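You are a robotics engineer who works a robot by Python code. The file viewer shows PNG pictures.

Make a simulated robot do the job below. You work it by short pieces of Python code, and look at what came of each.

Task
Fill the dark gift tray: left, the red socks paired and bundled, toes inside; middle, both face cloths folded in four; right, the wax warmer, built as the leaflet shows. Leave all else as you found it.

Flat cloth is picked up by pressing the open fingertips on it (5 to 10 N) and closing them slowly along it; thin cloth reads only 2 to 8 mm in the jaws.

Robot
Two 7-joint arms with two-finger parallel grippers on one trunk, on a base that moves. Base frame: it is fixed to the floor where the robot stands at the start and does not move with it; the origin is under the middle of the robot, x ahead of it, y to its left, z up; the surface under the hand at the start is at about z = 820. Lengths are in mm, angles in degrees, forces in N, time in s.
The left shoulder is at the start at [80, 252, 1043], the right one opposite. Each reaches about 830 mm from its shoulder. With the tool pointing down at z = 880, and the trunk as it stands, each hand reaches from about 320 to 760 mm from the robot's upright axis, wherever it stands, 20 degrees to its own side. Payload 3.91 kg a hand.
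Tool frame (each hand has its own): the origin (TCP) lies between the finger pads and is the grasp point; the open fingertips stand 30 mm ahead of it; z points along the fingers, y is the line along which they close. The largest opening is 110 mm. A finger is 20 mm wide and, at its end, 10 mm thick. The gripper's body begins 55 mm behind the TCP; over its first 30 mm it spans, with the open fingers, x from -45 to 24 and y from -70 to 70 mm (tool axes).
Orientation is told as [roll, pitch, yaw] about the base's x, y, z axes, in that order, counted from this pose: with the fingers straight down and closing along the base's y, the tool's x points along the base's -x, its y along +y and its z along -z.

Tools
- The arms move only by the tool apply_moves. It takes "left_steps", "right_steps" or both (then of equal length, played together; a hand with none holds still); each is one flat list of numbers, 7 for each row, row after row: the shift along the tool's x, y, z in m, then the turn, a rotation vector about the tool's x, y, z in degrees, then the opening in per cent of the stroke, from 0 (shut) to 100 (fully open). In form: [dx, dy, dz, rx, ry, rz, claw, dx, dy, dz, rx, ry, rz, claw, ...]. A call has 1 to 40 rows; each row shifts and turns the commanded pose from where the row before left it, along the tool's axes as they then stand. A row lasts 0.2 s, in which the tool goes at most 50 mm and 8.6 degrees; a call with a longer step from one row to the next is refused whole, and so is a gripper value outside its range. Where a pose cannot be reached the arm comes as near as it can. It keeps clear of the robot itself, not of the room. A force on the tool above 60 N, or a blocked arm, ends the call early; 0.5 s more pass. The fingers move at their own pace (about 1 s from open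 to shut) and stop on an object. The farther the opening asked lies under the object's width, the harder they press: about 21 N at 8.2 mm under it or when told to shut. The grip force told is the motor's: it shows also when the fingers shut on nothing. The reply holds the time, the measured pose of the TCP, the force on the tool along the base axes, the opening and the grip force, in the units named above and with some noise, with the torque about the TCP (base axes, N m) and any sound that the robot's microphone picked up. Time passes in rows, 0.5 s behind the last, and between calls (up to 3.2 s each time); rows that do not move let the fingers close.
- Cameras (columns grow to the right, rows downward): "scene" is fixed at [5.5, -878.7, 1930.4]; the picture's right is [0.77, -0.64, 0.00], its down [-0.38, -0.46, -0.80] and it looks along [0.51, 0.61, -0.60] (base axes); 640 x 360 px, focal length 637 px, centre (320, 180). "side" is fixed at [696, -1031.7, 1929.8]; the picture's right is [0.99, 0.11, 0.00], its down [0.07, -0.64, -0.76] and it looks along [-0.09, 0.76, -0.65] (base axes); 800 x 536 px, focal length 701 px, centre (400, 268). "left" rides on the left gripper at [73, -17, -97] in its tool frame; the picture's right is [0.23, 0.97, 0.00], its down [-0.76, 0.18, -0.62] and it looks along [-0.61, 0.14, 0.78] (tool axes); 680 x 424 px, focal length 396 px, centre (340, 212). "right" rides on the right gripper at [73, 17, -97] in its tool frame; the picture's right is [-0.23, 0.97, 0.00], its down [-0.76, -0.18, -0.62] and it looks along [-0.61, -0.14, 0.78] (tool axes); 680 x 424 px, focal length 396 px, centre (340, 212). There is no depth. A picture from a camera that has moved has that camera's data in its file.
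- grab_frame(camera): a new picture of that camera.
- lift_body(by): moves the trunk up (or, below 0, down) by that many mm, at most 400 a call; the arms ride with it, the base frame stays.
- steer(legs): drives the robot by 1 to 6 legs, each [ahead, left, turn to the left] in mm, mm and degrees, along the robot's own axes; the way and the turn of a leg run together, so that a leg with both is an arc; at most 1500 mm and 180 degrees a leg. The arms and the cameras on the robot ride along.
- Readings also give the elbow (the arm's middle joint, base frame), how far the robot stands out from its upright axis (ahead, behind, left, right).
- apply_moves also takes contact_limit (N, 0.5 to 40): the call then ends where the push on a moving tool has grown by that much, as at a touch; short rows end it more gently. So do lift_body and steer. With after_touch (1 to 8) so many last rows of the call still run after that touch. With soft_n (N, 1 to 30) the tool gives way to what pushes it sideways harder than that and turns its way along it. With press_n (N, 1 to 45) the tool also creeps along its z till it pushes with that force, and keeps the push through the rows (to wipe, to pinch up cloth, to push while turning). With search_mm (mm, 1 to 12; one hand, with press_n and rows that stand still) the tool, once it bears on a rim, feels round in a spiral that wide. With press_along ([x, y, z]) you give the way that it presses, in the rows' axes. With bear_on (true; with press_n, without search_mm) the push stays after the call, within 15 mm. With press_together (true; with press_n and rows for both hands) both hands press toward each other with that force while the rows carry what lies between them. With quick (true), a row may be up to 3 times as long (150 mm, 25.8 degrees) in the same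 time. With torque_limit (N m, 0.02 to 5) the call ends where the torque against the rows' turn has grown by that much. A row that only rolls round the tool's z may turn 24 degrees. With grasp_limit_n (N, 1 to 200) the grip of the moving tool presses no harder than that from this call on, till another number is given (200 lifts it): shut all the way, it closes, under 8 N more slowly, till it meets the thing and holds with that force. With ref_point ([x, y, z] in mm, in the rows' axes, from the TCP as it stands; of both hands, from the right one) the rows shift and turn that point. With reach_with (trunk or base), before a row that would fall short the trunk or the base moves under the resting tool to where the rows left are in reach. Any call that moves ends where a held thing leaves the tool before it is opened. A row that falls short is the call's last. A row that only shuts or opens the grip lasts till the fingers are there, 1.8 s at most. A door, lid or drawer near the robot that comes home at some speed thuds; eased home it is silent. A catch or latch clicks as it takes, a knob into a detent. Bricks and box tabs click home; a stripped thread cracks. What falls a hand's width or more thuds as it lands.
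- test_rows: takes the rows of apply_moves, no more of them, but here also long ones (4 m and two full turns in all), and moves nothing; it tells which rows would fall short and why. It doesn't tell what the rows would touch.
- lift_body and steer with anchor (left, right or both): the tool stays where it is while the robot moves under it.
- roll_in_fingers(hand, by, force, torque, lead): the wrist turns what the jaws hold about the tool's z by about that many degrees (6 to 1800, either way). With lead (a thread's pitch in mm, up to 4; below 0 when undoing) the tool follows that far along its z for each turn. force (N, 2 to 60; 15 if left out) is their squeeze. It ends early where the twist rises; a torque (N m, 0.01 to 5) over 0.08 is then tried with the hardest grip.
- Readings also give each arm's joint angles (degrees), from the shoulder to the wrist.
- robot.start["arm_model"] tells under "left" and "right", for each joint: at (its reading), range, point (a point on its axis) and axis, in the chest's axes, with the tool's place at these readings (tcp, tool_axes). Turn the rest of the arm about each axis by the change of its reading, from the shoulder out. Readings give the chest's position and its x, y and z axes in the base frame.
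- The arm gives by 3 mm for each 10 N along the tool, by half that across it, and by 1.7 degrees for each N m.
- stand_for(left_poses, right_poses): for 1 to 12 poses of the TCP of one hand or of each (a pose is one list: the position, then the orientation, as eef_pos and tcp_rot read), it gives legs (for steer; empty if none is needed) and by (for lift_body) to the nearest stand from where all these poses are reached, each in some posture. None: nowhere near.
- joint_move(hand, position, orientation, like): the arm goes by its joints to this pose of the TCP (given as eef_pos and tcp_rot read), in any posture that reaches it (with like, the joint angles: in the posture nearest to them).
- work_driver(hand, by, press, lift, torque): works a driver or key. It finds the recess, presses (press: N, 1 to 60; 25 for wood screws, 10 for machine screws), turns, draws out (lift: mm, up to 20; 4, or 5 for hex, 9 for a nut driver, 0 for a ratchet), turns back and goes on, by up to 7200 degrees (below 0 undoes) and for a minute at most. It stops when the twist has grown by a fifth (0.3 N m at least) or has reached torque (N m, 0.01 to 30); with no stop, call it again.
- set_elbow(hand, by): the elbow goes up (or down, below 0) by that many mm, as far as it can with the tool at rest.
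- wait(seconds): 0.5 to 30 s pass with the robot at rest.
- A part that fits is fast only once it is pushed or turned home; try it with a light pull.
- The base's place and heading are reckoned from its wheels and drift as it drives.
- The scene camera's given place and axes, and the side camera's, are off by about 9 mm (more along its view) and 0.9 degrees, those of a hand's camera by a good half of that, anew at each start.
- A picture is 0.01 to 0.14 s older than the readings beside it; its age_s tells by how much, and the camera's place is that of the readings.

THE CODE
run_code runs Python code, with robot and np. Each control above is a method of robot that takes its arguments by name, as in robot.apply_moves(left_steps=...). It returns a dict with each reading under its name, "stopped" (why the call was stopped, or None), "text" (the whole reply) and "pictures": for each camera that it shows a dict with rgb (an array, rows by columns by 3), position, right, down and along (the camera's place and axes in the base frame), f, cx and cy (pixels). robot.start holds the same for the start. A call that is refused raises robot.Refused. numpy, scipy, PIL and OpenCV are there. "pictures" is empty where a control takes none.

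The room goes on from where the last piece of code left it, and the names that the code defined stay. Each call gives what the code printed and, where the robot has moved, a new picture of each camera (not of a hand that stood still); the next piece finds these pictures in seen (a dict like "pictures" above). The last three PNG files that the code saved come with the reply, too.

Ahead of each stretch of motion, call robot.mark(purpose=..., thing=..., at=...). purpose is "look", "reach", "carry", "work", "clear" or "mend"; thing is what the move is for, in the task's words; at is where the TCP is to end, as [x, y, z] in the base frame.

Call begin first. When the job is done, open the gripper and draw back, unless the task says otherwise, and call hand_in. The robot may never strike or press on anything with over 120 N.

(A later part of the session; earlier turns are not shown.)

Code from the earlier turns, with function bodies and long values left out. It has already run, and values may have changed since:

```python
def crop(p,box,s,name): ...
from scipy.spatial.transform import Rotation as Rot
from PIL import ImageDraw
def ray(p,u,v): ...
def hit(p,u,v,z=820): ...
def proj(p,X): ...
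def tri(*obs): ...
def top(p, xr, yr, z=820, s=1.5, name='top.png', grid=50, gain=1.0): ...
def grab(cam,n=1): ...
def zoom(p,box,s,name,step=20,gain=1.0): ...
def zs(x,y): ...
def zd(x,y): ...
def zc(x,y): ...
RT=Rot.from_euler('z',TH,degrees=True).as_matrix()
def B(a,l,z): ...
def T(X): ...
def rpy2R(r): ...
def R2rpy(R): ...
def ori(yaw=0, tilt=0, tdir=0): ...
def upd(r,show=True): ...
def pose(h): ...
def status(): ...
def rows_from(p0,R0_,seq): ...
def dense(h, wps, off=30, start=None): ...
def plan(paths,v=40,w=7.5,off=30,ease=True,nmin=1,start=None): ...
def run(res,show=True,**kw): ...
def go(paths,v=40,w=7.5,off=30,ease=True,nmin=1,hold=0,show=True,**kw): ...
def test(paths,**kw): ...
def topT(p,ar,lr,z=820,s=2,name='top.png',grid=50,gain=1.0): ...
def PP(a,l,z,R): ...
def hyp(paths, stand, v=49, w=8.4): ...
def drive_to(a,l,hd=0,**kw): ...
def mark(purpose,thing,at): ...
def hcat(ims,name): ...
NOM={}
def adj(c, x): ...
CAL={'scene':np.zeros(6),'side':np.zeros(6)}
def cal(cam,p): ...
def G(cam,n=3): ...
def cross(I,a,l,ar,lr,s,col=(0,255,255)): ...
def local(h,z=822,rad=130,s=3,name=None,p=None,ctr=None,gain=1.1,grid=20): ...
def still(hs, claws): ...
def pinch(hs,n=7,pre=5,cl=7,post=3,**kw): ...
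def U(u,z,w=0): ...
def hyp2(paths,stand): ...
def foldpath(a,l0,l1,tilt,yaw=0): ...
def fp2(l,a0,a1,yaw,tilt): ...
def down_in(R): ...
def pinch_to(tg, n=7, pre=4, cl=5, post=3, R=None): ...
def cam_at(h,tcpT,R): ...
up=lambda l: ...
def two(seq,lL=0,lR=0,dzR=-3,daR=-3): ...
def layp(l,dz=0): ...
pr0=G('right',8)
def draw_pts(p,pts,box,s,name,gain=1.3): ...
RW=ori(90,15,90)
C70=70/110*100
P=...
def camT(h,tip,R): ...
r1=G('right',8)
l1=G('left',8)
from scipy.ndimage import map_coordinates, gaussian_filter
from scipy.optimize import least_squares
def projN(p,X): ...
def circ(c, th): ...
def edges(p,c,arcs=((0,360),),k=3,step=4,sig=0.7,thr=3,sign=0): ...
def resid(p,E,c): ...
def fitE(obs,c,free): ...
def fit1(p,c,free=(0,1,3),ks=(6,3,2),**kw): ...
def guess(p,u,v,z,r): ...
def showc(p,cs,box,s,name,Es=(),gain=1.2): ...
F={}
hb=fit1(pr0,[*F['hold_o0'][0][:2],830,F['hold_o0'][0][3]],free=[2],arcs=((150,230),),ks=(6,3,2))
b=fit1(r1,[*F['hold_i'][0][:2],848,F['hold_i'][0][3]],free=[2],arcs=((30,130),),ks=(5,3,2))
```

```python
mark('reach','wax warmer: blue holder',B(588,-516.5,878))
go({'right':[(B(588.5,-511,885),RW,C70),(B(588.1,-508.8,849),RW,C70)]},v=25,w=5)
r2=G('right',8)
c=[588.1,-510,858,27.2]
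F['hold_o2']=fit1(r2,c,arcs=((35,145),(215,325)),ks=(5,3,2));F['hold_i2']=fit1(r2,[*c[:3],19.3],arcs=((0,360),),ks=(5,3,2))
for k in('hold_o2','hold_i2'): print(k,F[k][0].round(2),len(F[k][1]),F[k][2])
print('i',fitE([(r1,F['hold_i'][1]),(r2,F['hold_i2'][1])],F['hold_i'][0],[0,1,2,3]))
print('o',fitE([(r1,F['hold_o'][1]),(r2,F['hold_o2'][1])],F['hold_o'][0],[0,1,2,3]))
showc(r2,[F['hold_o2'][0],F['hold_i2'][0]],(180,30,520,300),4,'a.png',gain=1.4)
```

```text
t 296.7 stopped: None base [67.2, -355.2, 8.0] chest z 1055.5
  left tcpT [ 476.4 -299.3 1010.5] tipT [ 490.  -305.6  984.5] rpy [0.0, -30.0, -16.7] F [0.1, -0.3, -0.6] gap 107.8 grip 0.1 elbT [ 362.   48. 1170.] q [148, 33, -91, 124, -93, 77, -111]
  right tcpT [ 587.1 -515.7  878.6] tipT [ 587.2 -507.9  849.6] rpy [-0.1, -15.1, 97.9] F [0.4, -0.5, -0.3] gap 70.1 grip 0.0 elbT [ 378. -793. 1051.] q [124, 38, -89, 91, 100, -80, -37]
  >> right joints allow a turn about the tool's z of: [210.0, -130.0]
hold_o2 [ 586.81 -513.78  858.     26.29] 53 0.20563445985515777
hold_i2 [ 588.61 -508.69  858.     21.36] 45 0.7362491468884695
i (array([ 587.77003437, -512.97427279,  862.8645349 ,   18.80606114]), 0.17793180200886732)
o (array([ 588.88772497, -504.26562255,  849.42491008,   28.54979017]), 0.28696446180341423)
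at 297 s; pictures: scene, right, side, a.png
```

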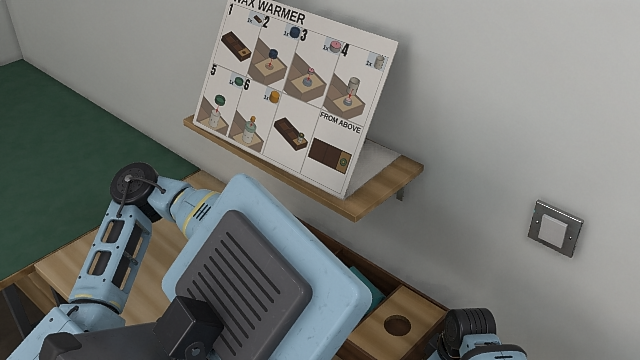

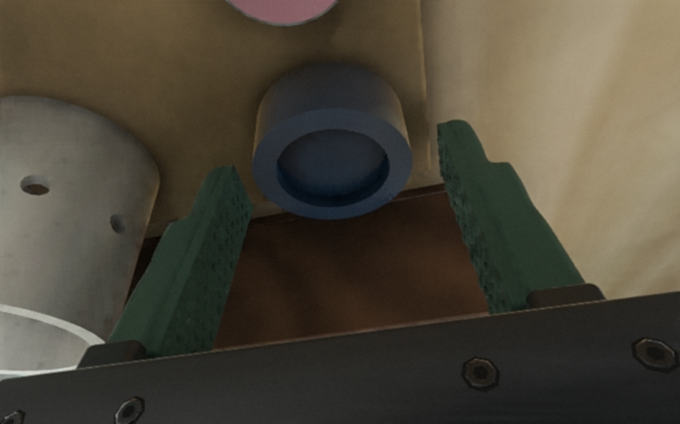

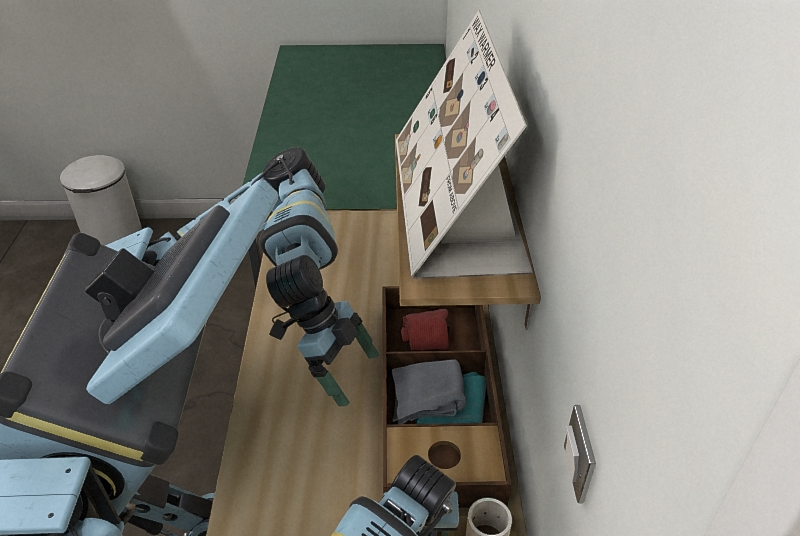

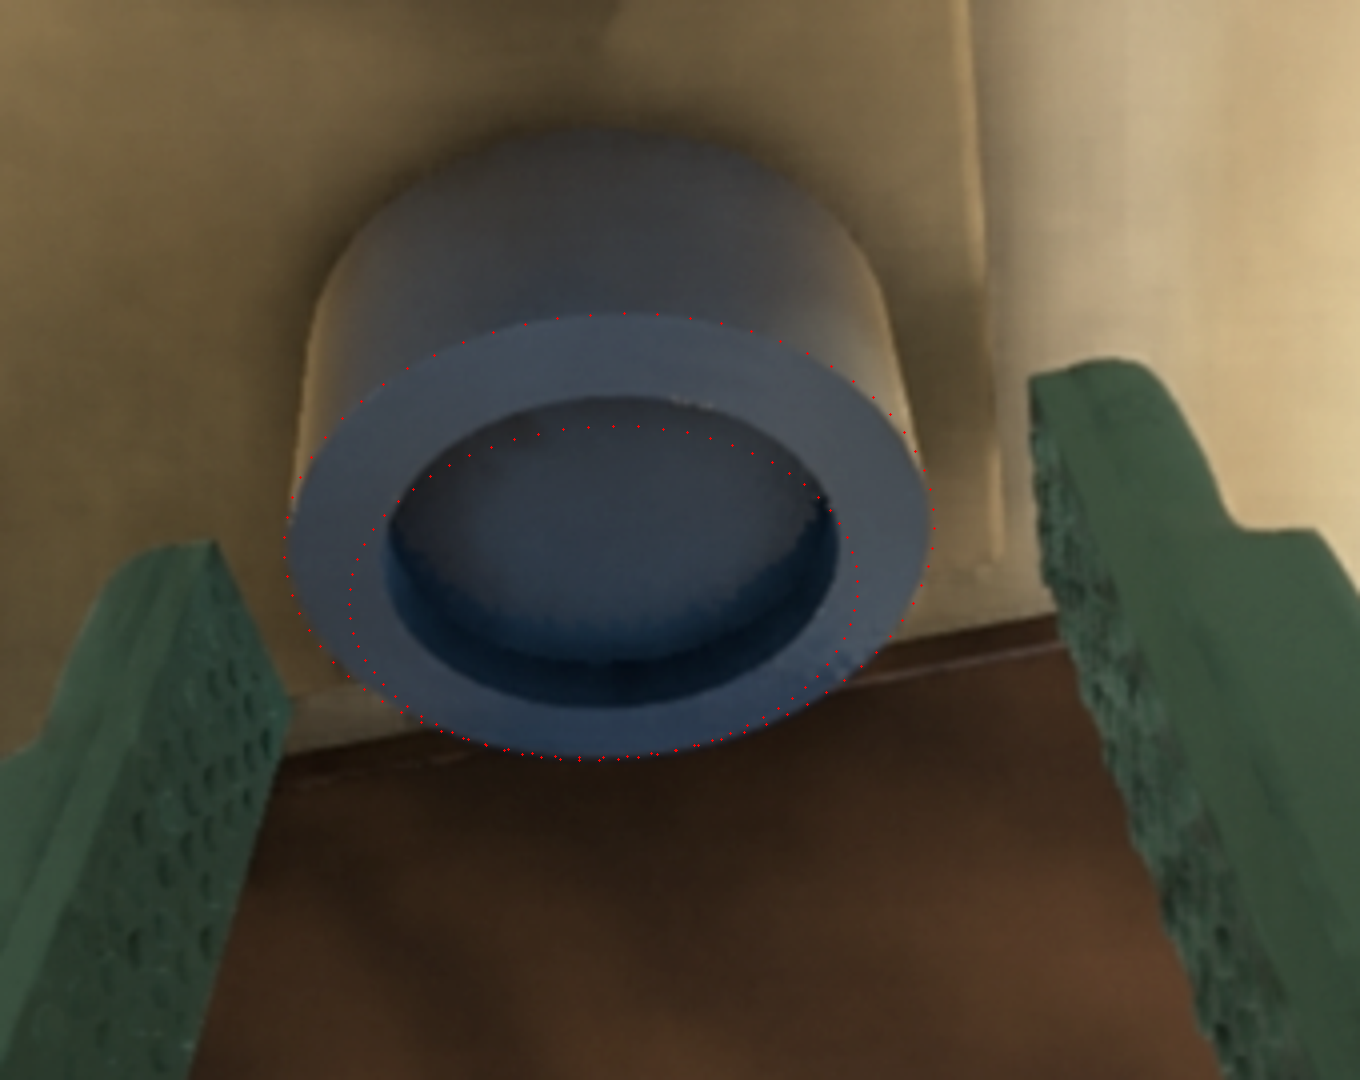

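```python
F['hold_i2']=fit1(r2,[*F['hold_o2'][0][:3],18.6],ks=(3,2,2));F['hold_o2']=fit1(r2,F['hold_o2'][0],ks=(2,2))
for k in('hold_o2','hold_i2'): print(k,F[k][0].round(2),len(F[k][1]),F[k][2])
ci=fitE([(r1,F['hold_i'][1]),(r2,F['hold_i2'][1])],F['hold_i'][0],[0,1,2,3]);print('i',ci)
co=fitE([(r1,F['hold_o'][1]),(r2,F['hold_o2'][1])],F['hold_o'][0],[0,1,2,3]);print('o',co)
hb=fit1(r2,[*co[0][:2],825,co[0][3]],free=[2],arcs=((200,330),),ks=(8,3,2));print('base',hb[0].round(2),hb[2])
for p in(r1,r2,pr0): print(T(p['position']).round(1),np.round(T(p['along']),3))
print(fitE([(pr0,F['hold_o0'][1])],co[0],[0,1,3]))
print(T(hit(r2,426,170,828)),T(hit(r1,410,78,828)),tri((r2,427,170),(r1,409.5,78)))
print(T(tri((r2,427,170),(r1,409.5,78))[0]))
```

```text
hold_o2 [ 586.84 -513.86  858.     26.13] 87 0.46298372174474434
hold_i2 [ 586.77 -513.95  858.     18.61] 90 0.20820584204157888
i (array([ 588.6788188 , -503.94740668,  848.84028836,   20.48632864]), 0.26307107111400674)
o (array([ 588.78358908, -503.74762849,  848.61575762,   28.74832606]), 0.31822001638708436)
base [ 588.78 -503.75  824.21   28.75] 0.5926678752660928
[ 574.1 -624.  1035.7] [ 0.138  0.794 -0.592]
[ 568.9 -609.3  945.3] [ 0.138  0.795 -0.591]
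[ 366.7 -593.7 1089.2] [ 0.612 -0.125 -0.781]
(array([ 596.88019929, -507.82972346,  848.61575762,   28.74419106]), 0.11048631618205187)
[ 552.45325495 -470.79582468  828.        ] [ 551.02302771 -467.97494276  828.        ] (array([ 610.03654223, -382.28260404,  821.90029993]), [array([ 0.5, -0.1]), array([-0.4,  0.1])])
[ 550.89625309 -463.46293329  821.90029993]
at 297 s; pictures: none, as the robot has not moved
```

```python
F['sh_i']=fit1(r1,F['sh_i'][0],ks=(2,2));
F['dish_o0']=fit1(pr0,[*F['dish_i0'][0][:3],38.3],arcs=((80,290),),ks=(1.6,1.5));print(F['dish_o0'][0])
OBS={'hold':[(r1,F['hold_o'][1],'o'),(r1,F['hold_i'][1],'i'),(r2,F['hold_o2'][1],'o'),(r2,F['hold_i2'][1],'i'),(pr0,F['hold_o0'][1],'o'),(pr0,F['hold_i0'][1],'i')],
     'hole':[(r1,F['hole_r'][1],'o')],'shade':[(r1,F['sh_o'][1],'o'),(r1,F['sh_i'][1],'i')]}
C0=np.array(CAL['right']);tips=np.array([[sx*10,sy*g/2,30] for sx in(-1,1) for sy in(-1,1) for g in(20,70,110)],float)
U0=projN(adj(NOM['right'],C0),tips)
def resid2(p,E,c): # fast: back-project to the plane, radial error in pixels
    o=np.array(p['position']);d=np.array(p['along'])+np.outer((E[:,0]-p['cx'])/p['f'],p['right'])+np.outer((E[:,1]-p['cy'])/p['f'],p['down'])
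    X=(o+d*((c[2]-o[2])/d[:,2])[:,None])@RT;th=np.arctan2(X[:,1]-c[1],X[:,0]-c[0])
    U=projN(p,circ(c,th));t=projN(p,circ(c,th+1e-3))-U;t/=np.linalg.norm(t,axis=1)[:,None]
    return (E-U)[:,0]*t[:,1]-(E-U)[:,1]*t[:,0]
def pert(p,x):
    d=dict(p);Q=Rot.from_rotvec(np.radians(x[3:])).as_matrix();d['position']=np.array(p['position'])+x[:3]
    for k in('right','down','along'): d[k]=Q@np.array(p[k])
    return d
def fB(x,det=False):
    cal_=x[:6];V={id(r1):pert(adj(r1['raw'],cal_),x[6:12]),id(r2):pert(adj(r2['raw'],cal_),x[12:18]),id(pr0):pert(adj(pr0['raw'],cal_),x[18:24])}
    h=x[24:29];ho=[x[29],x[30],880,x[31]];s=[x[32],x[33],898,x[34],x[35]]
    out=[]
    for nm,c in(('hold',h),('hole',ho),('shade',s)):
        for p,E,w in OBS[nm]:
            e=resid2(V[id(p)],E,[c[0],c[1],c[2],c[3] if w=='o' else c[4]]);out.append(e/0.4)
            if det: print(nm,w,np.median(abs(e)).round(2))
    tp=(projN(adj(NOM['right'],cal_),tips)-U0).ravel()/2.0
    if det: print('tips',abs(tp*2).max())
    out+=[tp,cal_[:3]/5,cal_[3:]/0.6,x[6:9]/.5,x[9:12]/.15,x[12:15]/.5,x[15:18]/.15,x[18:21]/1.5,x[21:24]/.4]
    return np.concatenate(out)
x0=np.r_[C0,np.zeros(18),588.7,-504,849,28.7,20.5,636,-380,29,698,-513,35,30]
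sol=least_squares(fB,x0,loss='soft_l1');x=sol.x;fB(x,True)
print('cal',x[:6].round(2),'\npert',x[6:24].round(2),'\nholder',x[24:29].round(2),x[29:].round(2))
```

```text
[ 700.57053067 -617.16844568  850.           39.49548204]
hold o 0.1
hold i 0.09
hold o 0.14
hold i 0.1
hold o 0.11
hold i 0.12
hole o 0.09
shade o 0.12
shade i 0.09
tips 0.8468257497866318
cal [ 1.01 -3.88  6.2   0.2   0.   -0.49] 
pert [-0.33 -0.09 -0.13  0.04 -0.07  0.05  0.71  0.02  0.26 -0.14 -0.02 -0.07
 -2.03  0.67 -1.14  0.15 -0.21  0.6 ] 
holder [ 589.09 -506.43  850.82   28.17   20.05] [ 636.14 -380.2    28.92  701.73 -511.38   35.34   30.04]
at 297 s; pictures: none, as the robot has not moved
```

```python
CAL['right']=x[:6].copy()
def recal(p,cam='right'):
    q=adj(p['raw'],CAL[cam]);q['raw']=p['raw'];q['r']=p['r'];return q
r1,r2,pr0=recal(r1),recal(r2),recal(pr0)
go({'right':[(B(588.4,-505.2,841.6),RW,C70)]},v=5,w=5,show=False)
run(still(['right'],{'right':[0]}),grasp_limit_n=15)
r3=G('right',8)
F['hold_i3']=fit1(r3,[588.4,-506.4,850.5,20.05],free=(0,1,2),ks=(5,3,2));print(F['hold_i3'][0].round(2),F['hold_i3'][2])
showc(r3,[F['hold_i3'][0]],(180,30,520,300),4,'a.png',gain=1.4)
```

```text
t 298.7 stopped: None base [67.2, -355.2, 8.0] chest z 1055.5
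  left tcpT [ 476.4 -299.3 1010.6] tipT [ 490.  -305.6  984.6] rpy [0.0, -29.9, -16.7] F [0.1, -0.3, -0.2] gap 107.8 grip 0.0 elbT [ 362.   48. 1170.] q [148, 33, -91, 124, -93, 77, -111]
  right tcpT [ 589.1 -513.1  870. ] tipT [ 588.9 -505.4  841. ] rpy [0.3, -14.8, 98.3] F [0.4, -0.6, 0.3] gap 55.7 grip 13.4 elbT [ 382. -789. 1047.] q [124, 37, -89, 90, 100, -80, -38]
  >> right joints allow a turn about the tool's z of: [210.0, -130.0]
[ 588.34 -506.65  851.43   20.05] 0.09665482924917423
at 299 s; pictures: scene, right, side, a.png
```

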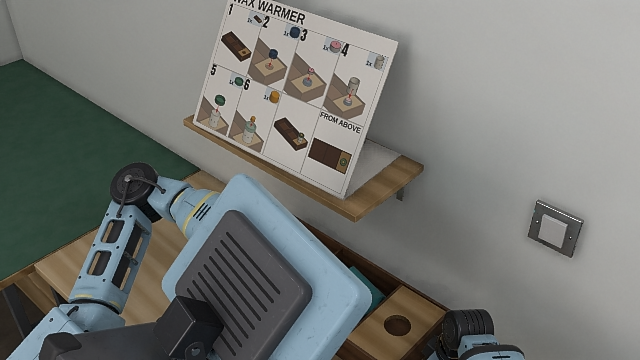

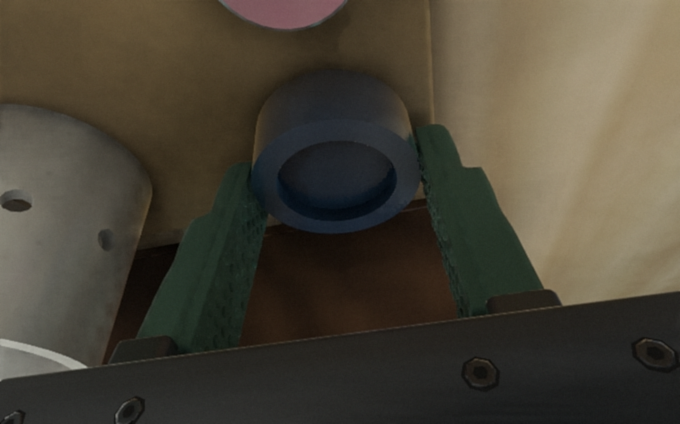

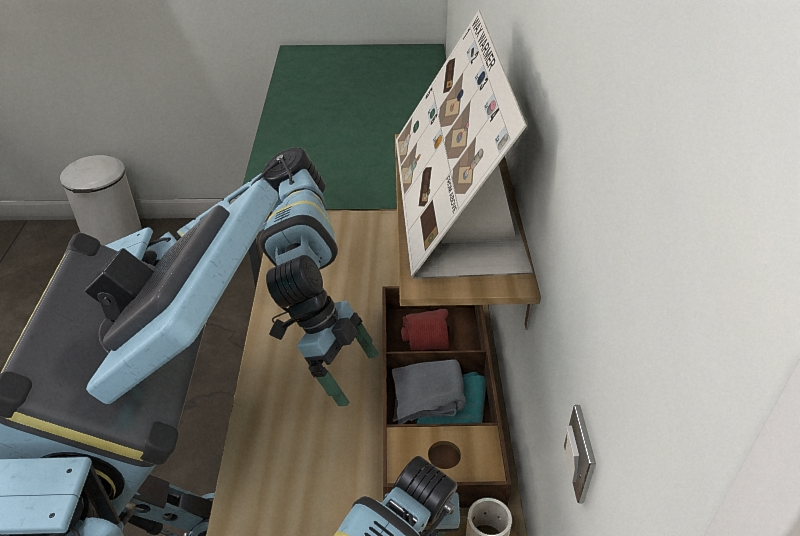

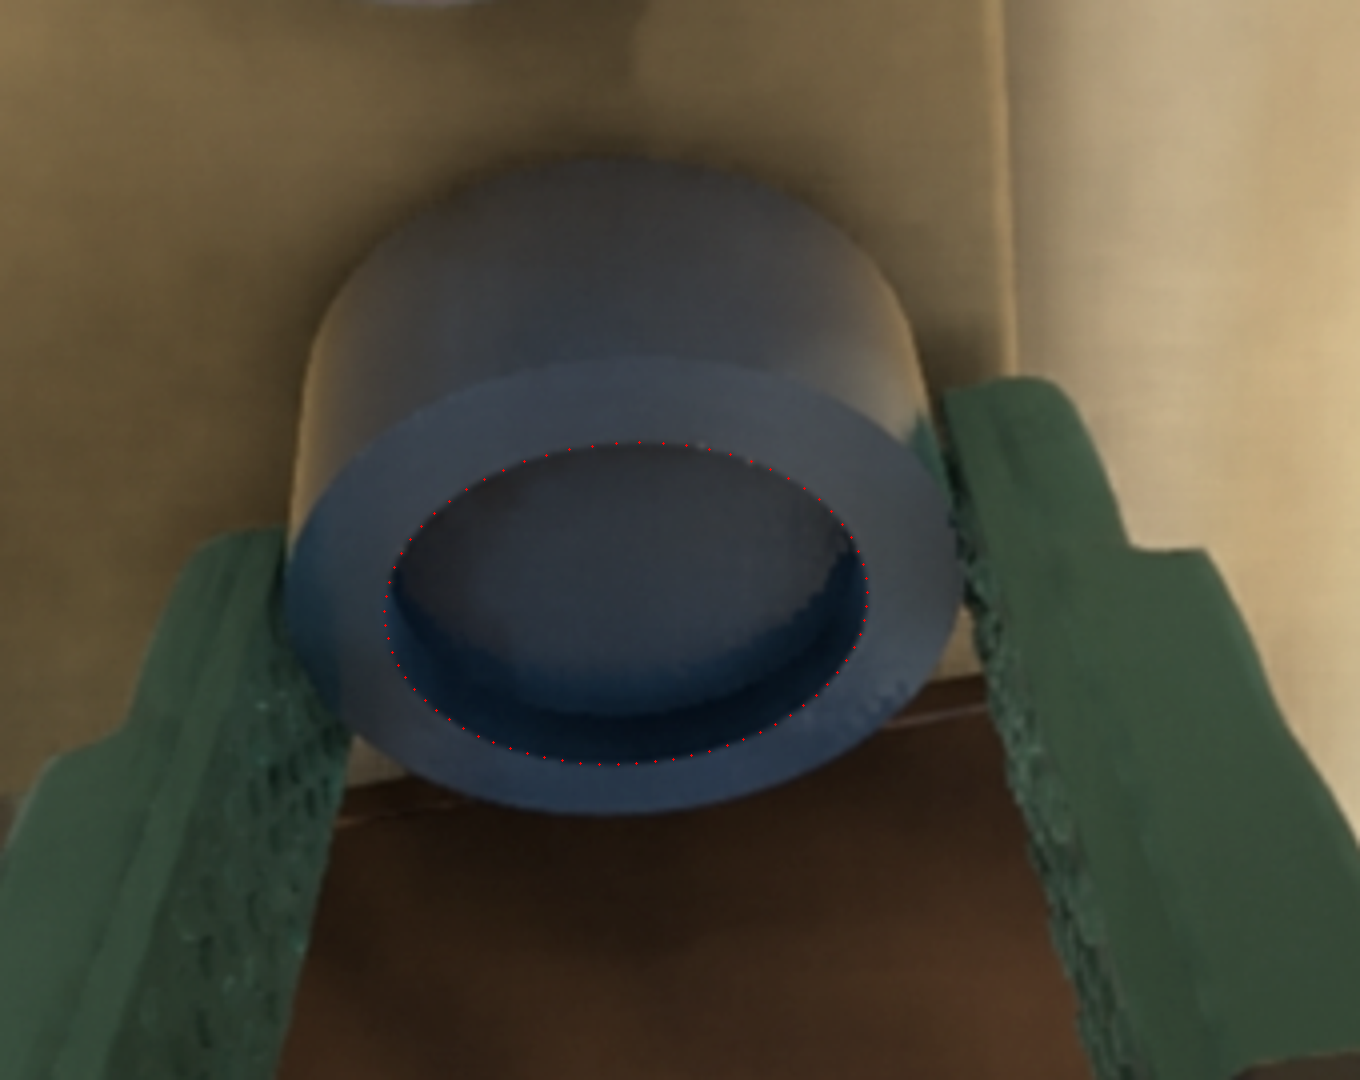

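```python
mark('carry','wax warmer: blue holder',B(636.5,-387,913))
go({'right':[(B(589,-505.4,870),RW,0),(B(592,-497,912),RW,0),(B(615,-440,924),RW,0),(B(636.5,-379.3,914),RW,0)]},v=30,w=5)
r4=G('right',8);l4=G('left',8)
zoom(r4,(180,0,520,280),4,'a.png',gain=1.3)
zoom(l4,(220,90,370,230),7,'b.png',gain=1.1)
```

```text
t 301.0 stopped: None base [67.2, -355.2, 8.0] chest z 1054.4
  left tcpT [ 476.3 -299.3 1010.9] tipT [ 489.9 -305.5  984.9] rpy [0.0, -29.9, -16.7] F [0.4, -0.2, -0.5] gap 107.8 grip 0.0 elbT [ 362.   48. 1169.] q [149, 33, -91, 124, -93, 77, -111]
  right tcpT [ 636.7 -387.9  943.3] tipT [ 636.7 -380.1  914.3] rpy [0.0, -15.1, 97.8] F [0.7, -0.5, -1.0] gap 55.7 grip 13.2 elbT [ 426. -659. 1085.] q [130, 13, -86, 64, 103, -85, -38]
  >> right joints allow a turn about the tool's z of: [230.0, -130.0]
at 301 s; pictures: scene, right, side, a.png, b.png
```

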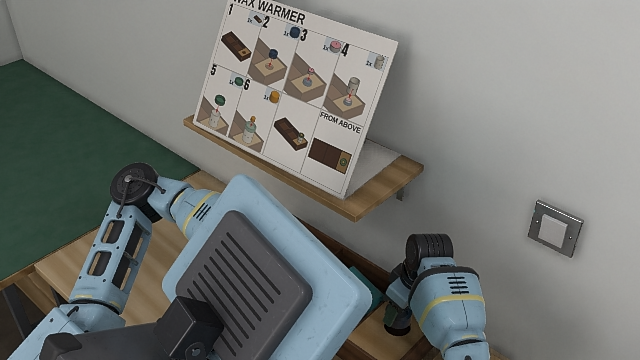

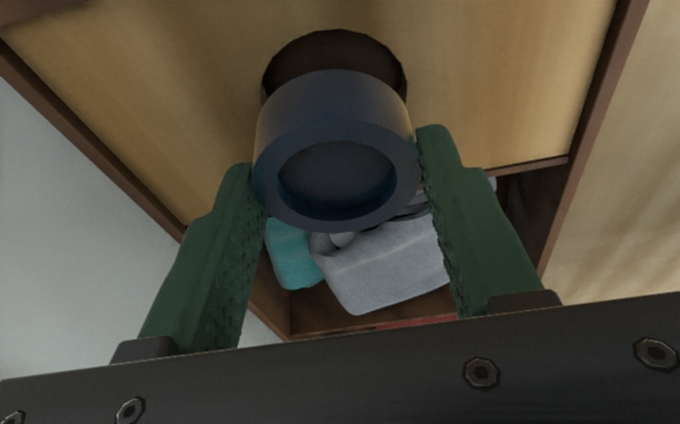

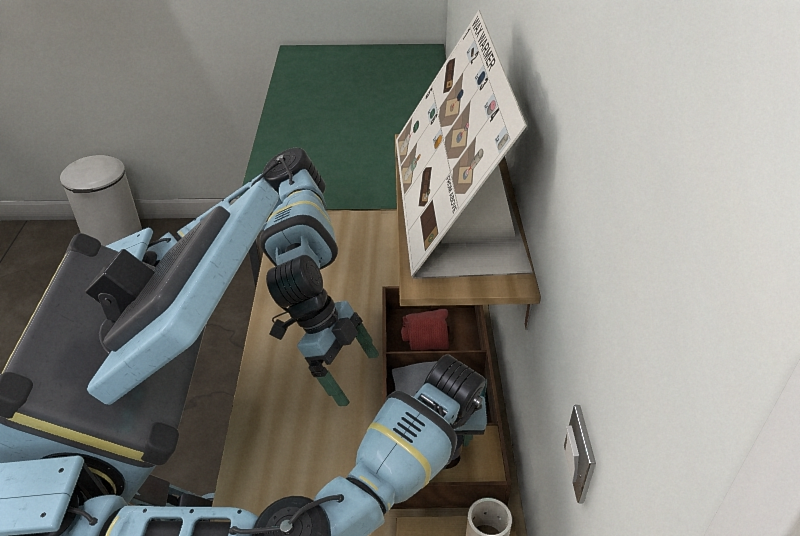

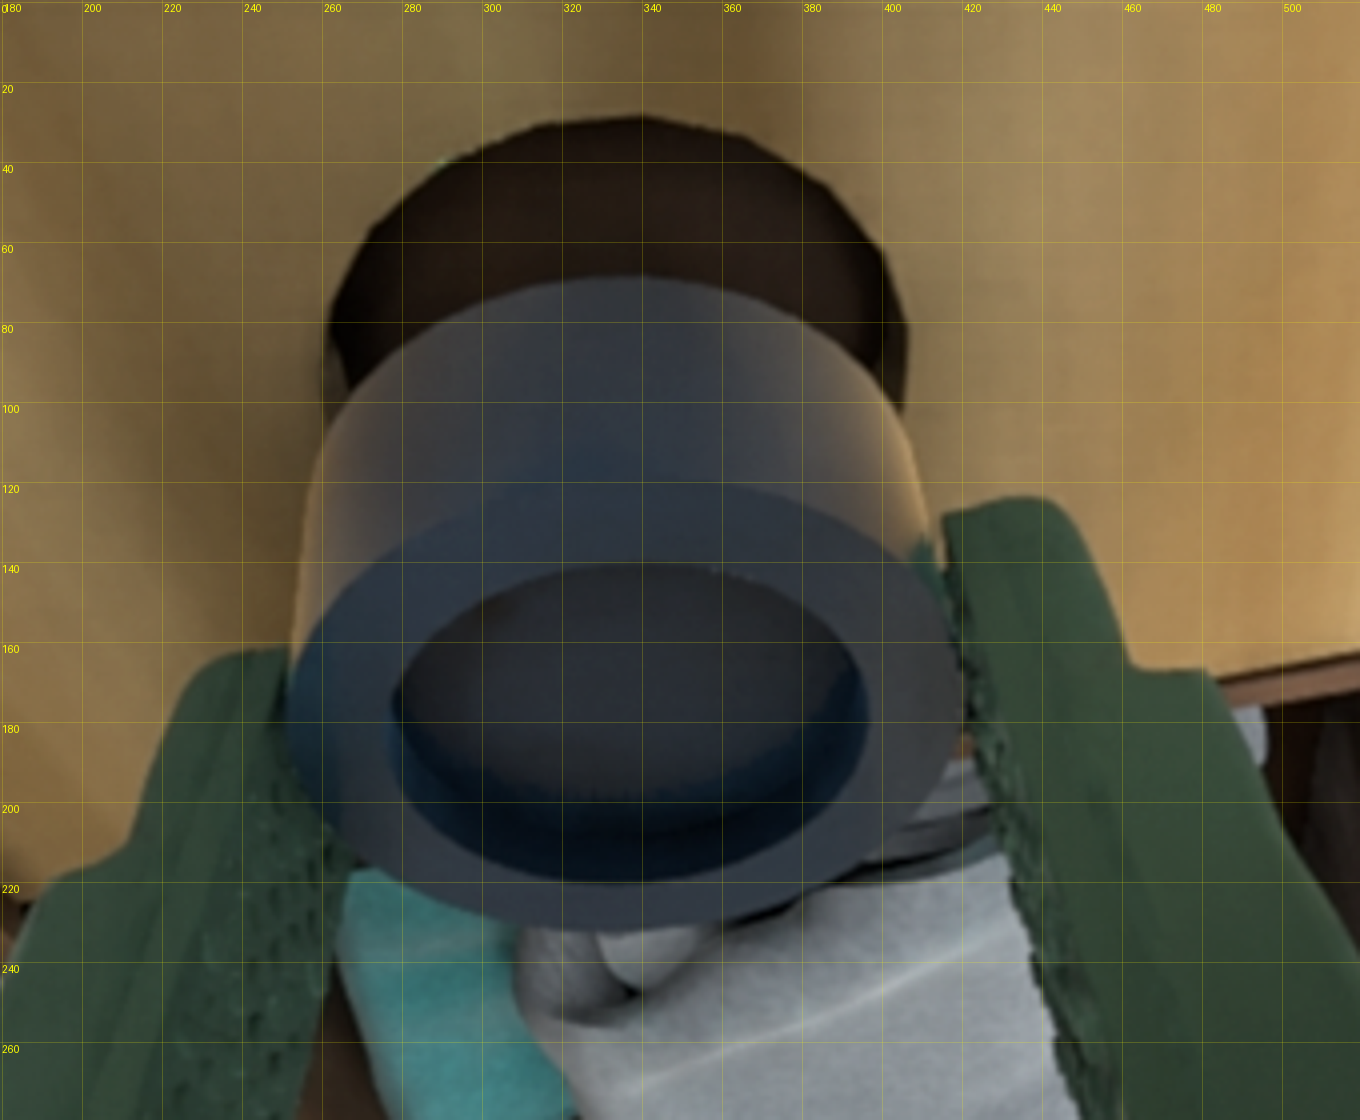

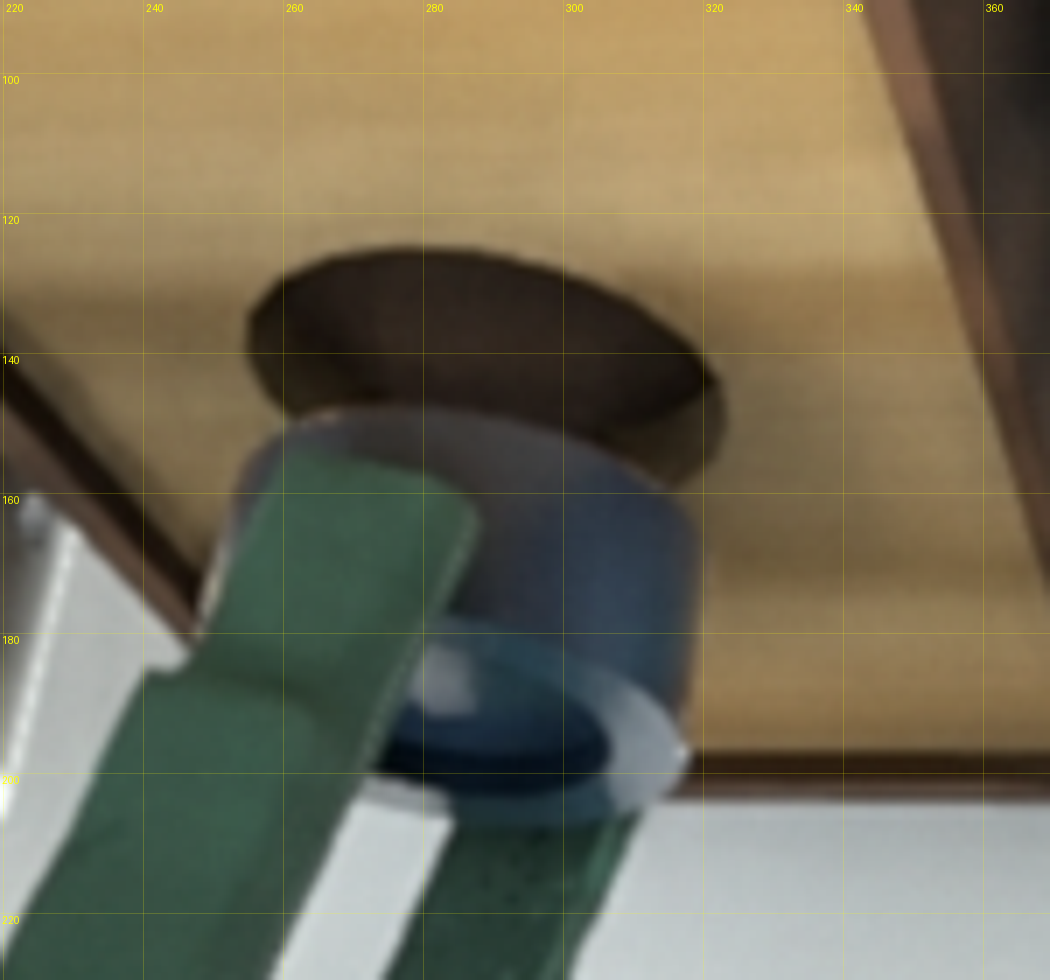

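```python
def head(p,c):
    d=np.array(c[:2])-T(p['position'])[:2];return np.degrees(np.arctan2(d[1],d[0]))
def near(p,c,w): h=head(p,c)+180;return ((h-w,h+w),)
hole0=[636,-380,879,29.1]
F['hole_r']=fit1(r1,hole0,free=(0,1,2),ks=(3,2));print('r1 hole',F['hole_r'][0].round(2))
F['hole4']=fit1(r4,hole0,free=(0,1,3),arcs=near(r4,hole0,85),ks=(8,4,2));print('r4 hole',F['hole4'][0].round(2),F['hole4'][2])
print('two-view hole',fitE([(r1,F['hole_r'][1]),(r4,F['hole4'][1])],hole0,[0,1,2,3]))
ht=fit1(r4,[636.1,-381.4,924.7,20.05],free=(0,1,2),ks=(3,2));print('r4 holder top',ht[0].round(2),ht[2])
hb=fit1(r4,[*ht[0][:2],900,28.15],free=(2,),arcs=near(r4,ht[0],60),ks=(5,3,2));print('r4 holder bottom',hb[0].round(2),hb[2])
hb2=fit1(r4,hb[0],free=(0,1),arcs=near(r4,ht[0],75),ks=(2,2));print('   free',hb2[0].round(2),hb2[2])
hl=fit1(l4,[638.5,-399,888,29.1],free=(0,1,2),arcs=near(l4,hole0,110),ks=(4,2));print('l4 hole',hl[0].round(2),hl[2])
hl1=fit1(l1,[638.5,-399,888,29.1],free=(0,1,2),ks=(4,2));print('l1 hole',hl1[0].round(2),hl1[2])
hl=fit1(l4,hl1[0],free=(0,1),arcs=near(l4,hole0,110),ks=(4,2));print('l4 hole',hl[0].round(2),hl[2])
dz=hb[0][2]-879
lb=fit1(l4,[*hl[0][:2],hl[0][2]+dz,28.15],free=(0,1),arcs=near(l4,hole0,80),ks=(4,2,2));print('l4 bottom',lb[0].round(2),lb[2])
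h=head(l4,hl[0]);lt=fit1(l4,[*lb[0][:2],hl[0][2]+ht[0][2]-879,28.15],free=(0,1),arcs=((h+10,h+170),),ks=(3,2,2));print('l4 top',lt[0].round(2),lt[2],h,head(r4,hole0))
hcat([showc(l4,[hl[0],lb[0],lt[0]],(230,110,350,220),6,None),showc(r4,[F['hole4'][0],ht[0],hb2[0]],(230,10,450,240),3,None)],'a.png')
```

```text
r1 hole [ 636.92 -378.71  878.88   29.1 ]
r4 hole [ 635.13 -381.04  879.     29.27] 0.19837944931690432
two-view hole (array([ 635.39598157, -383.82761205,  882.21836183,   28.4556467 ]), 0.20537050042721267)
r4 holder top [ 636.07 -381.63  925.19   20.05] 0.19635923857266868
r4 holder bottom [ 636.07 -381.63  901.48   28.15] 0.09151785271855117
   free [ 636.12 -381.63  901.48   28.15] 0.1067168711982697
l4 hole [ 639.98 -399.8   886.71   29.1 ] 0.10338745819713098
l1 hole [ 640.16 -399.87  886.94   29.1 ] 0.10740000975903871
l4 hole [ 639.66 -399.65  886.94   29.1 ] 0.10820244259412139
l4 bottom [ 635.18 -396.41  909.42   28.15] 0.14026062472170997
l4 top [ 637.09 -396.56  933.13   28.15] 0.30538272222457397 -25.611817294977286 79.70740549742878
at 301 s; pictures: a.png
```

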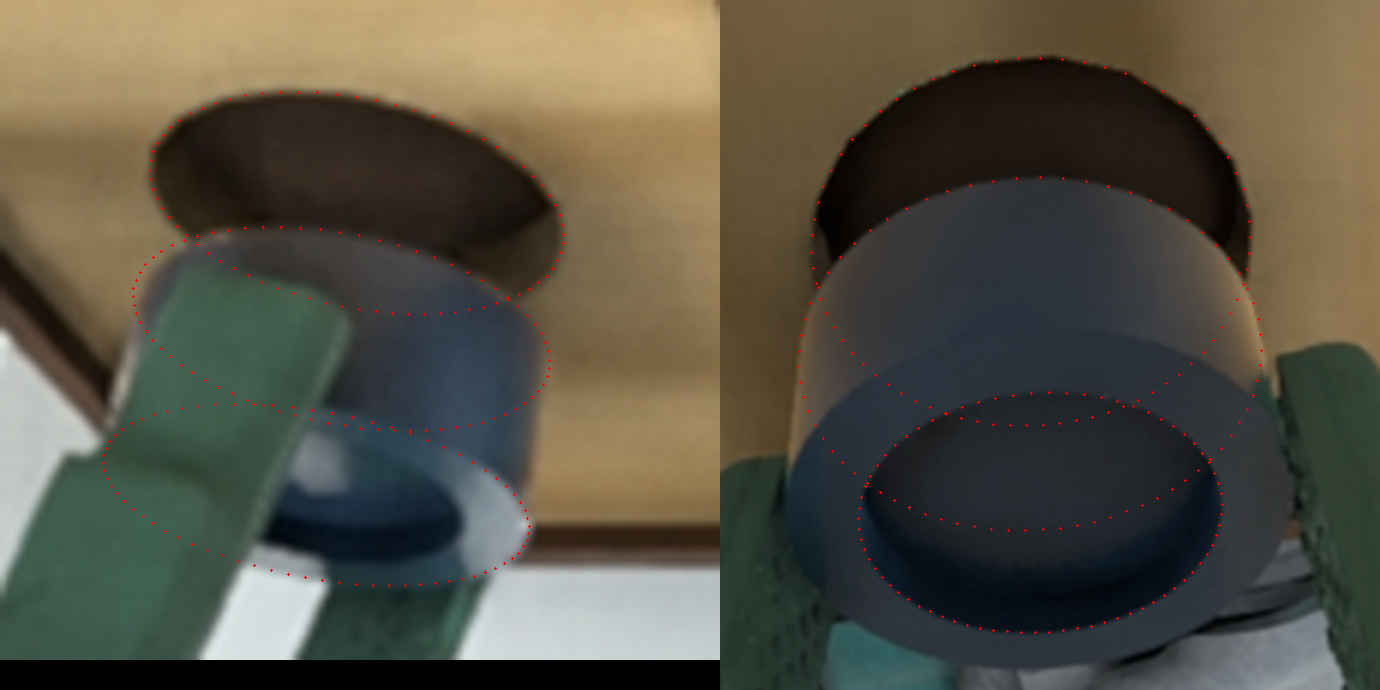

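```python
go({'right':[(B(635.5,-380.9,897),RW,0)]},v=7,w=5)
r5=G('right',8);l5=G('left',8)
P_,R=pose('right');tip=T(P_+30*R[:,2])
ht=fit1(r5,[tip[0]-.6,tip[1]-1.5,tip[2]+10.9,20.05],free=(0,1,2),ks=(3,2));print('r5 holder top',ht[0].round(2),ht[2])
hb=fit1(r5,[*ht[0][:2],ht[0][2]-23.7,28.15],free=(0,1),arcs=near(r5,ht[0],70),ks=(2,1.5));print('r5 bottom',hb[0].round(2),hb[2])
ho=fit1(r5,[635,-382.8,881.5,28.7],free=(0,1),arcs=near(r5,ht[0],60),ks=(2,1.5));print('r5 hole',ho[0].round(2),ho[2])
zoom(r5,(230,30,450,240),6,'a.png',step=0,gain=1.5)
zoom(l5,(240,110,340,200),11,'b.png',step=0,gain=1.2)
```

```text
t 302.1 stopped: None base [67.2, -355.2, 8.0] chest z 1054.4
  left tcpT [ 476.4 -299.1 1010.9] tipT [ 490.  -305.4  984.9] rpy [0.0, -29.9, -16.7] F [0.3, 0.1, -0.4] gap 107.8 grip 0.1 elbT [ 362.   48. 1169.] q [149, 33, -91, 124, -93, 77, -111]
  right tcpT [ 635.6 -388.3  926.2] tipT [ 635.7 -380.5  897.2] rpy [0.0, -15.1, 97.8] F [0.5, -0.4, -1.3] gap 55.7 grip 13.8 elbT [ 426. -662. 1075.] q [129, 14, -87, 66, 102, -84, -37]
  >> right joints allow a turn about the tool's z of: [210.0, -130.0]
r5 holder top [ 635.31 -382.35  907.82   20.05] 0.1762529365795321
r5 bottom [ 635.36 -382.4   884.12   28.15] 0.09958538660049909
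r5 hole [ 634.8  -383.47  881.5    28.7 ] 0.22067363890371205
at 302 s; pictures: scene, right, side, a.png, b.png
```

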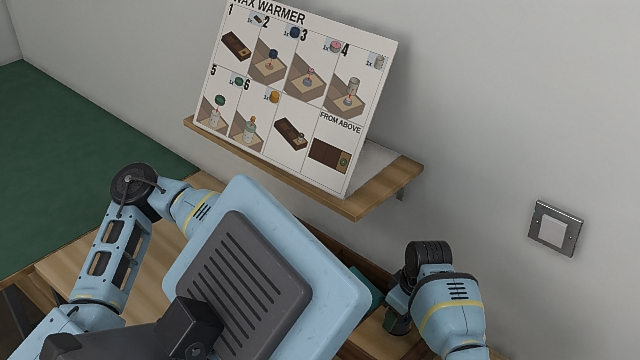

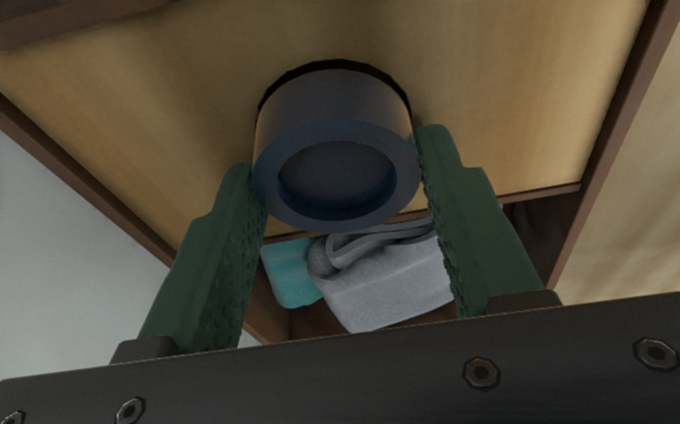

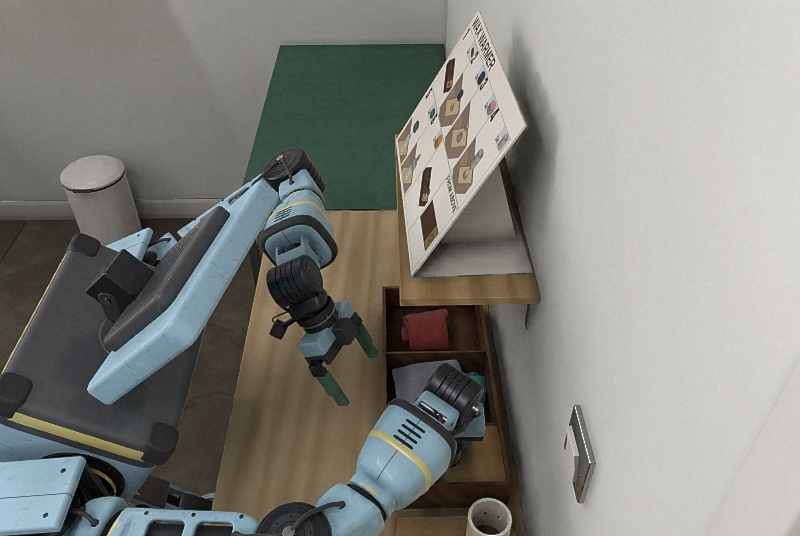

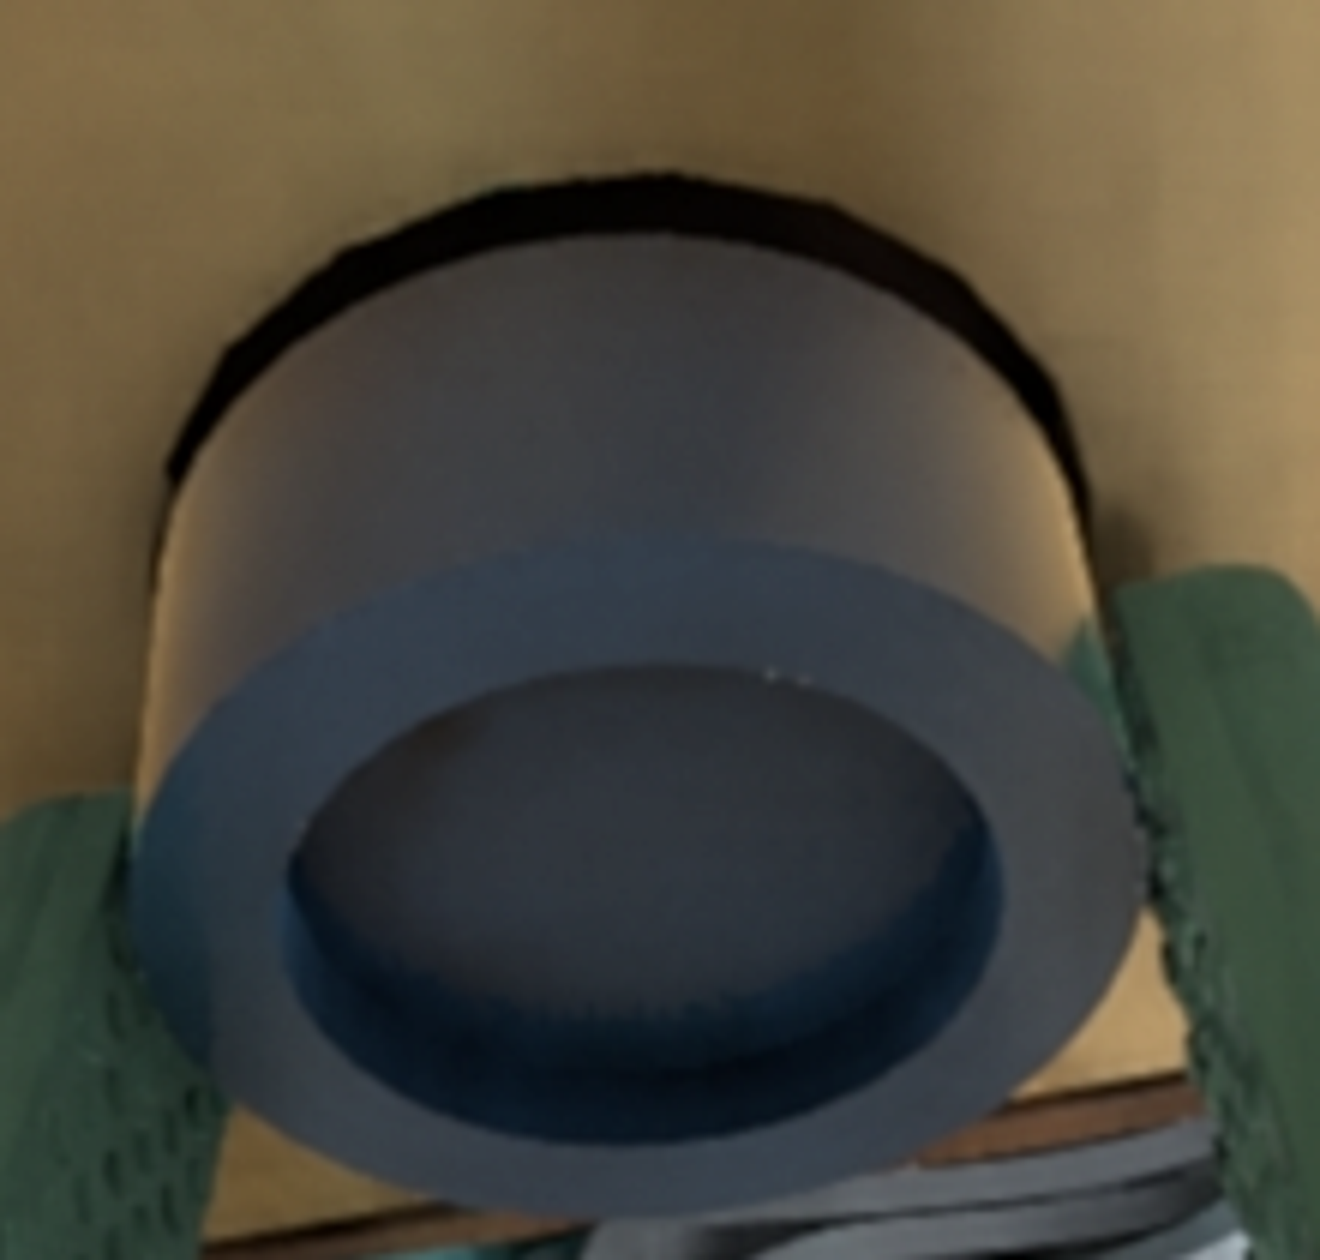

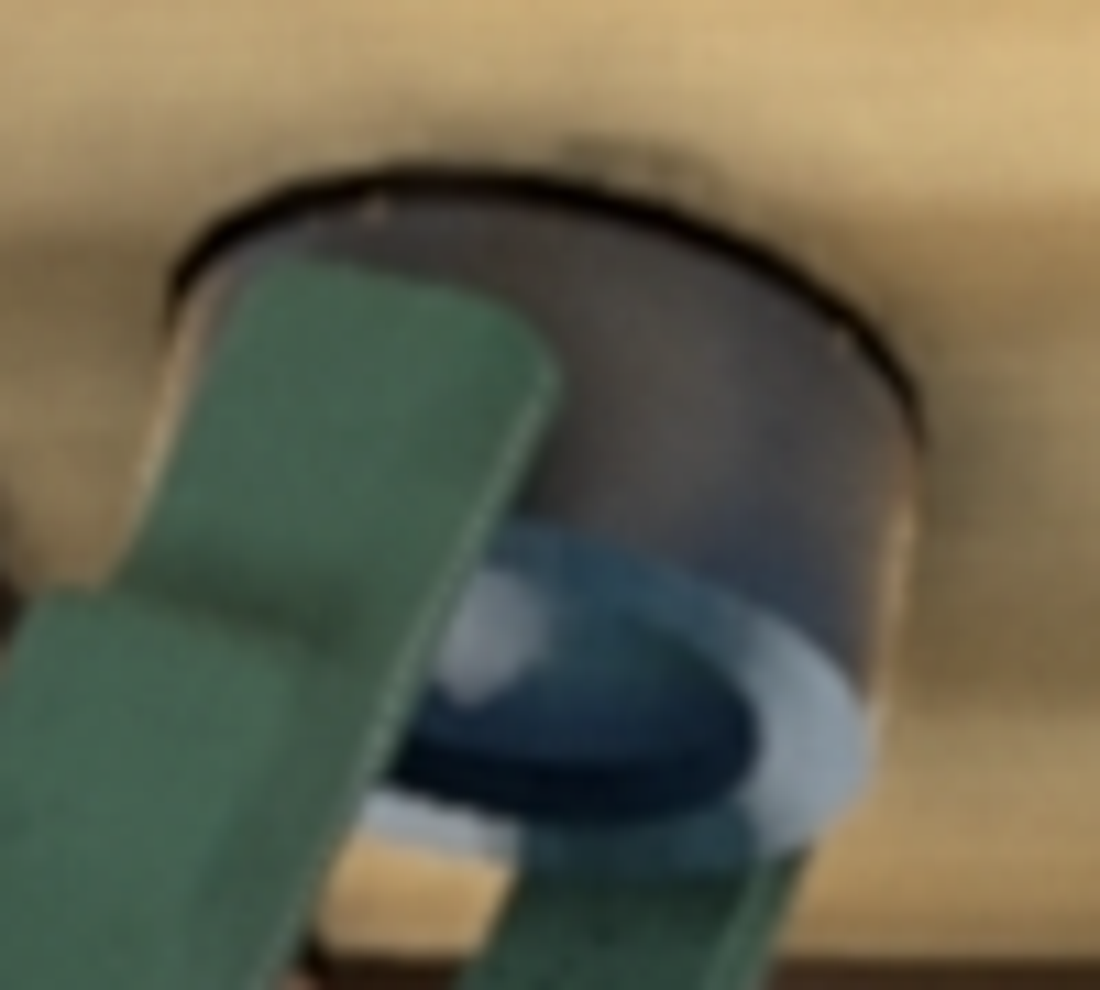

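```python
mark('carry','wax warmer: blue holder',B(635.3,-389,912))
r=go({'right':[(B(635.3,-381.2,896.2),RW,0),(B(635.3,-381.2,882),RW,0)]},v=2.5,w=5,contact_limit=3)
print(r['text'][:400])
r6=G('right',6);l6=G('left',6)
hcat([zoom(r6,(210,30,470,260),3.4,None,step=0,gain=1.5),zoom(l6,(230,100,340,200),7.8,None,step=0,gain=1.2)],'a.png')
```

```text
t 304.3 stopped: stopped in row 8 (right hand): the force on the tool changed by as much as was asked; the commanded pose now lies on the row's line, as far along as the tool got base [67.2, -355.2, 8.0] chest z 1054.4
  left tcpT [ 476.3 -299.2 1010.9] tipT [ 489.9 -305.4  984.9] rpy [0.0, -29.9, -16.7] F [0.7, 0.0, -0.4] gap 107.8 grip 0.0 elbT [ 362.   48. 1169.] q [149, 33, -91, 124, -93, 77, -111]
  right tcpT [ 635.6 -389.1  914.4] tipT [ 635.7 -381.3  885.4] rpy [-0.2, -14.9, 98.2] F [0.8, -0.5, 0.1] gap 55.7 grip 13.6 elbT [ 427. -664. 1069.] q [128, 14, -87, 66, 101, -83, -37]
  >> right joints allow a turn about the tool's z of: [210.0, -130.0]
  >> stopped in row 8 (right hand): the force on the tool changed by as much as was asked; the commanded pose now lies on the row's line, as far along as the tool got
clock: 304.3
left_eef_pos: [513.3, -230.0, 1010.9]
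left_tcp_rot: [0.0, -29.9, -16.7]
left_contact_force: [0.7, 0.0, -0.4]
left_wrist_torque: [0.01, 0.11, 0.04]
left_finger_gap: 107.8
left_grip_force: 0.0
left_joint angles: [148.6, 33.2, -91.2, 123.7, -93.1, 77.0, -111.3]
left_elbow: [351.9, 98.1, 1169.1]
right_eef_pos: [683.6, -296.8, 914.4]
right_tcp_rot: [-0.2, -14.9, 98.2]
right_contact_force:
at 304 s; pictures: scene, right, side, a.png
```

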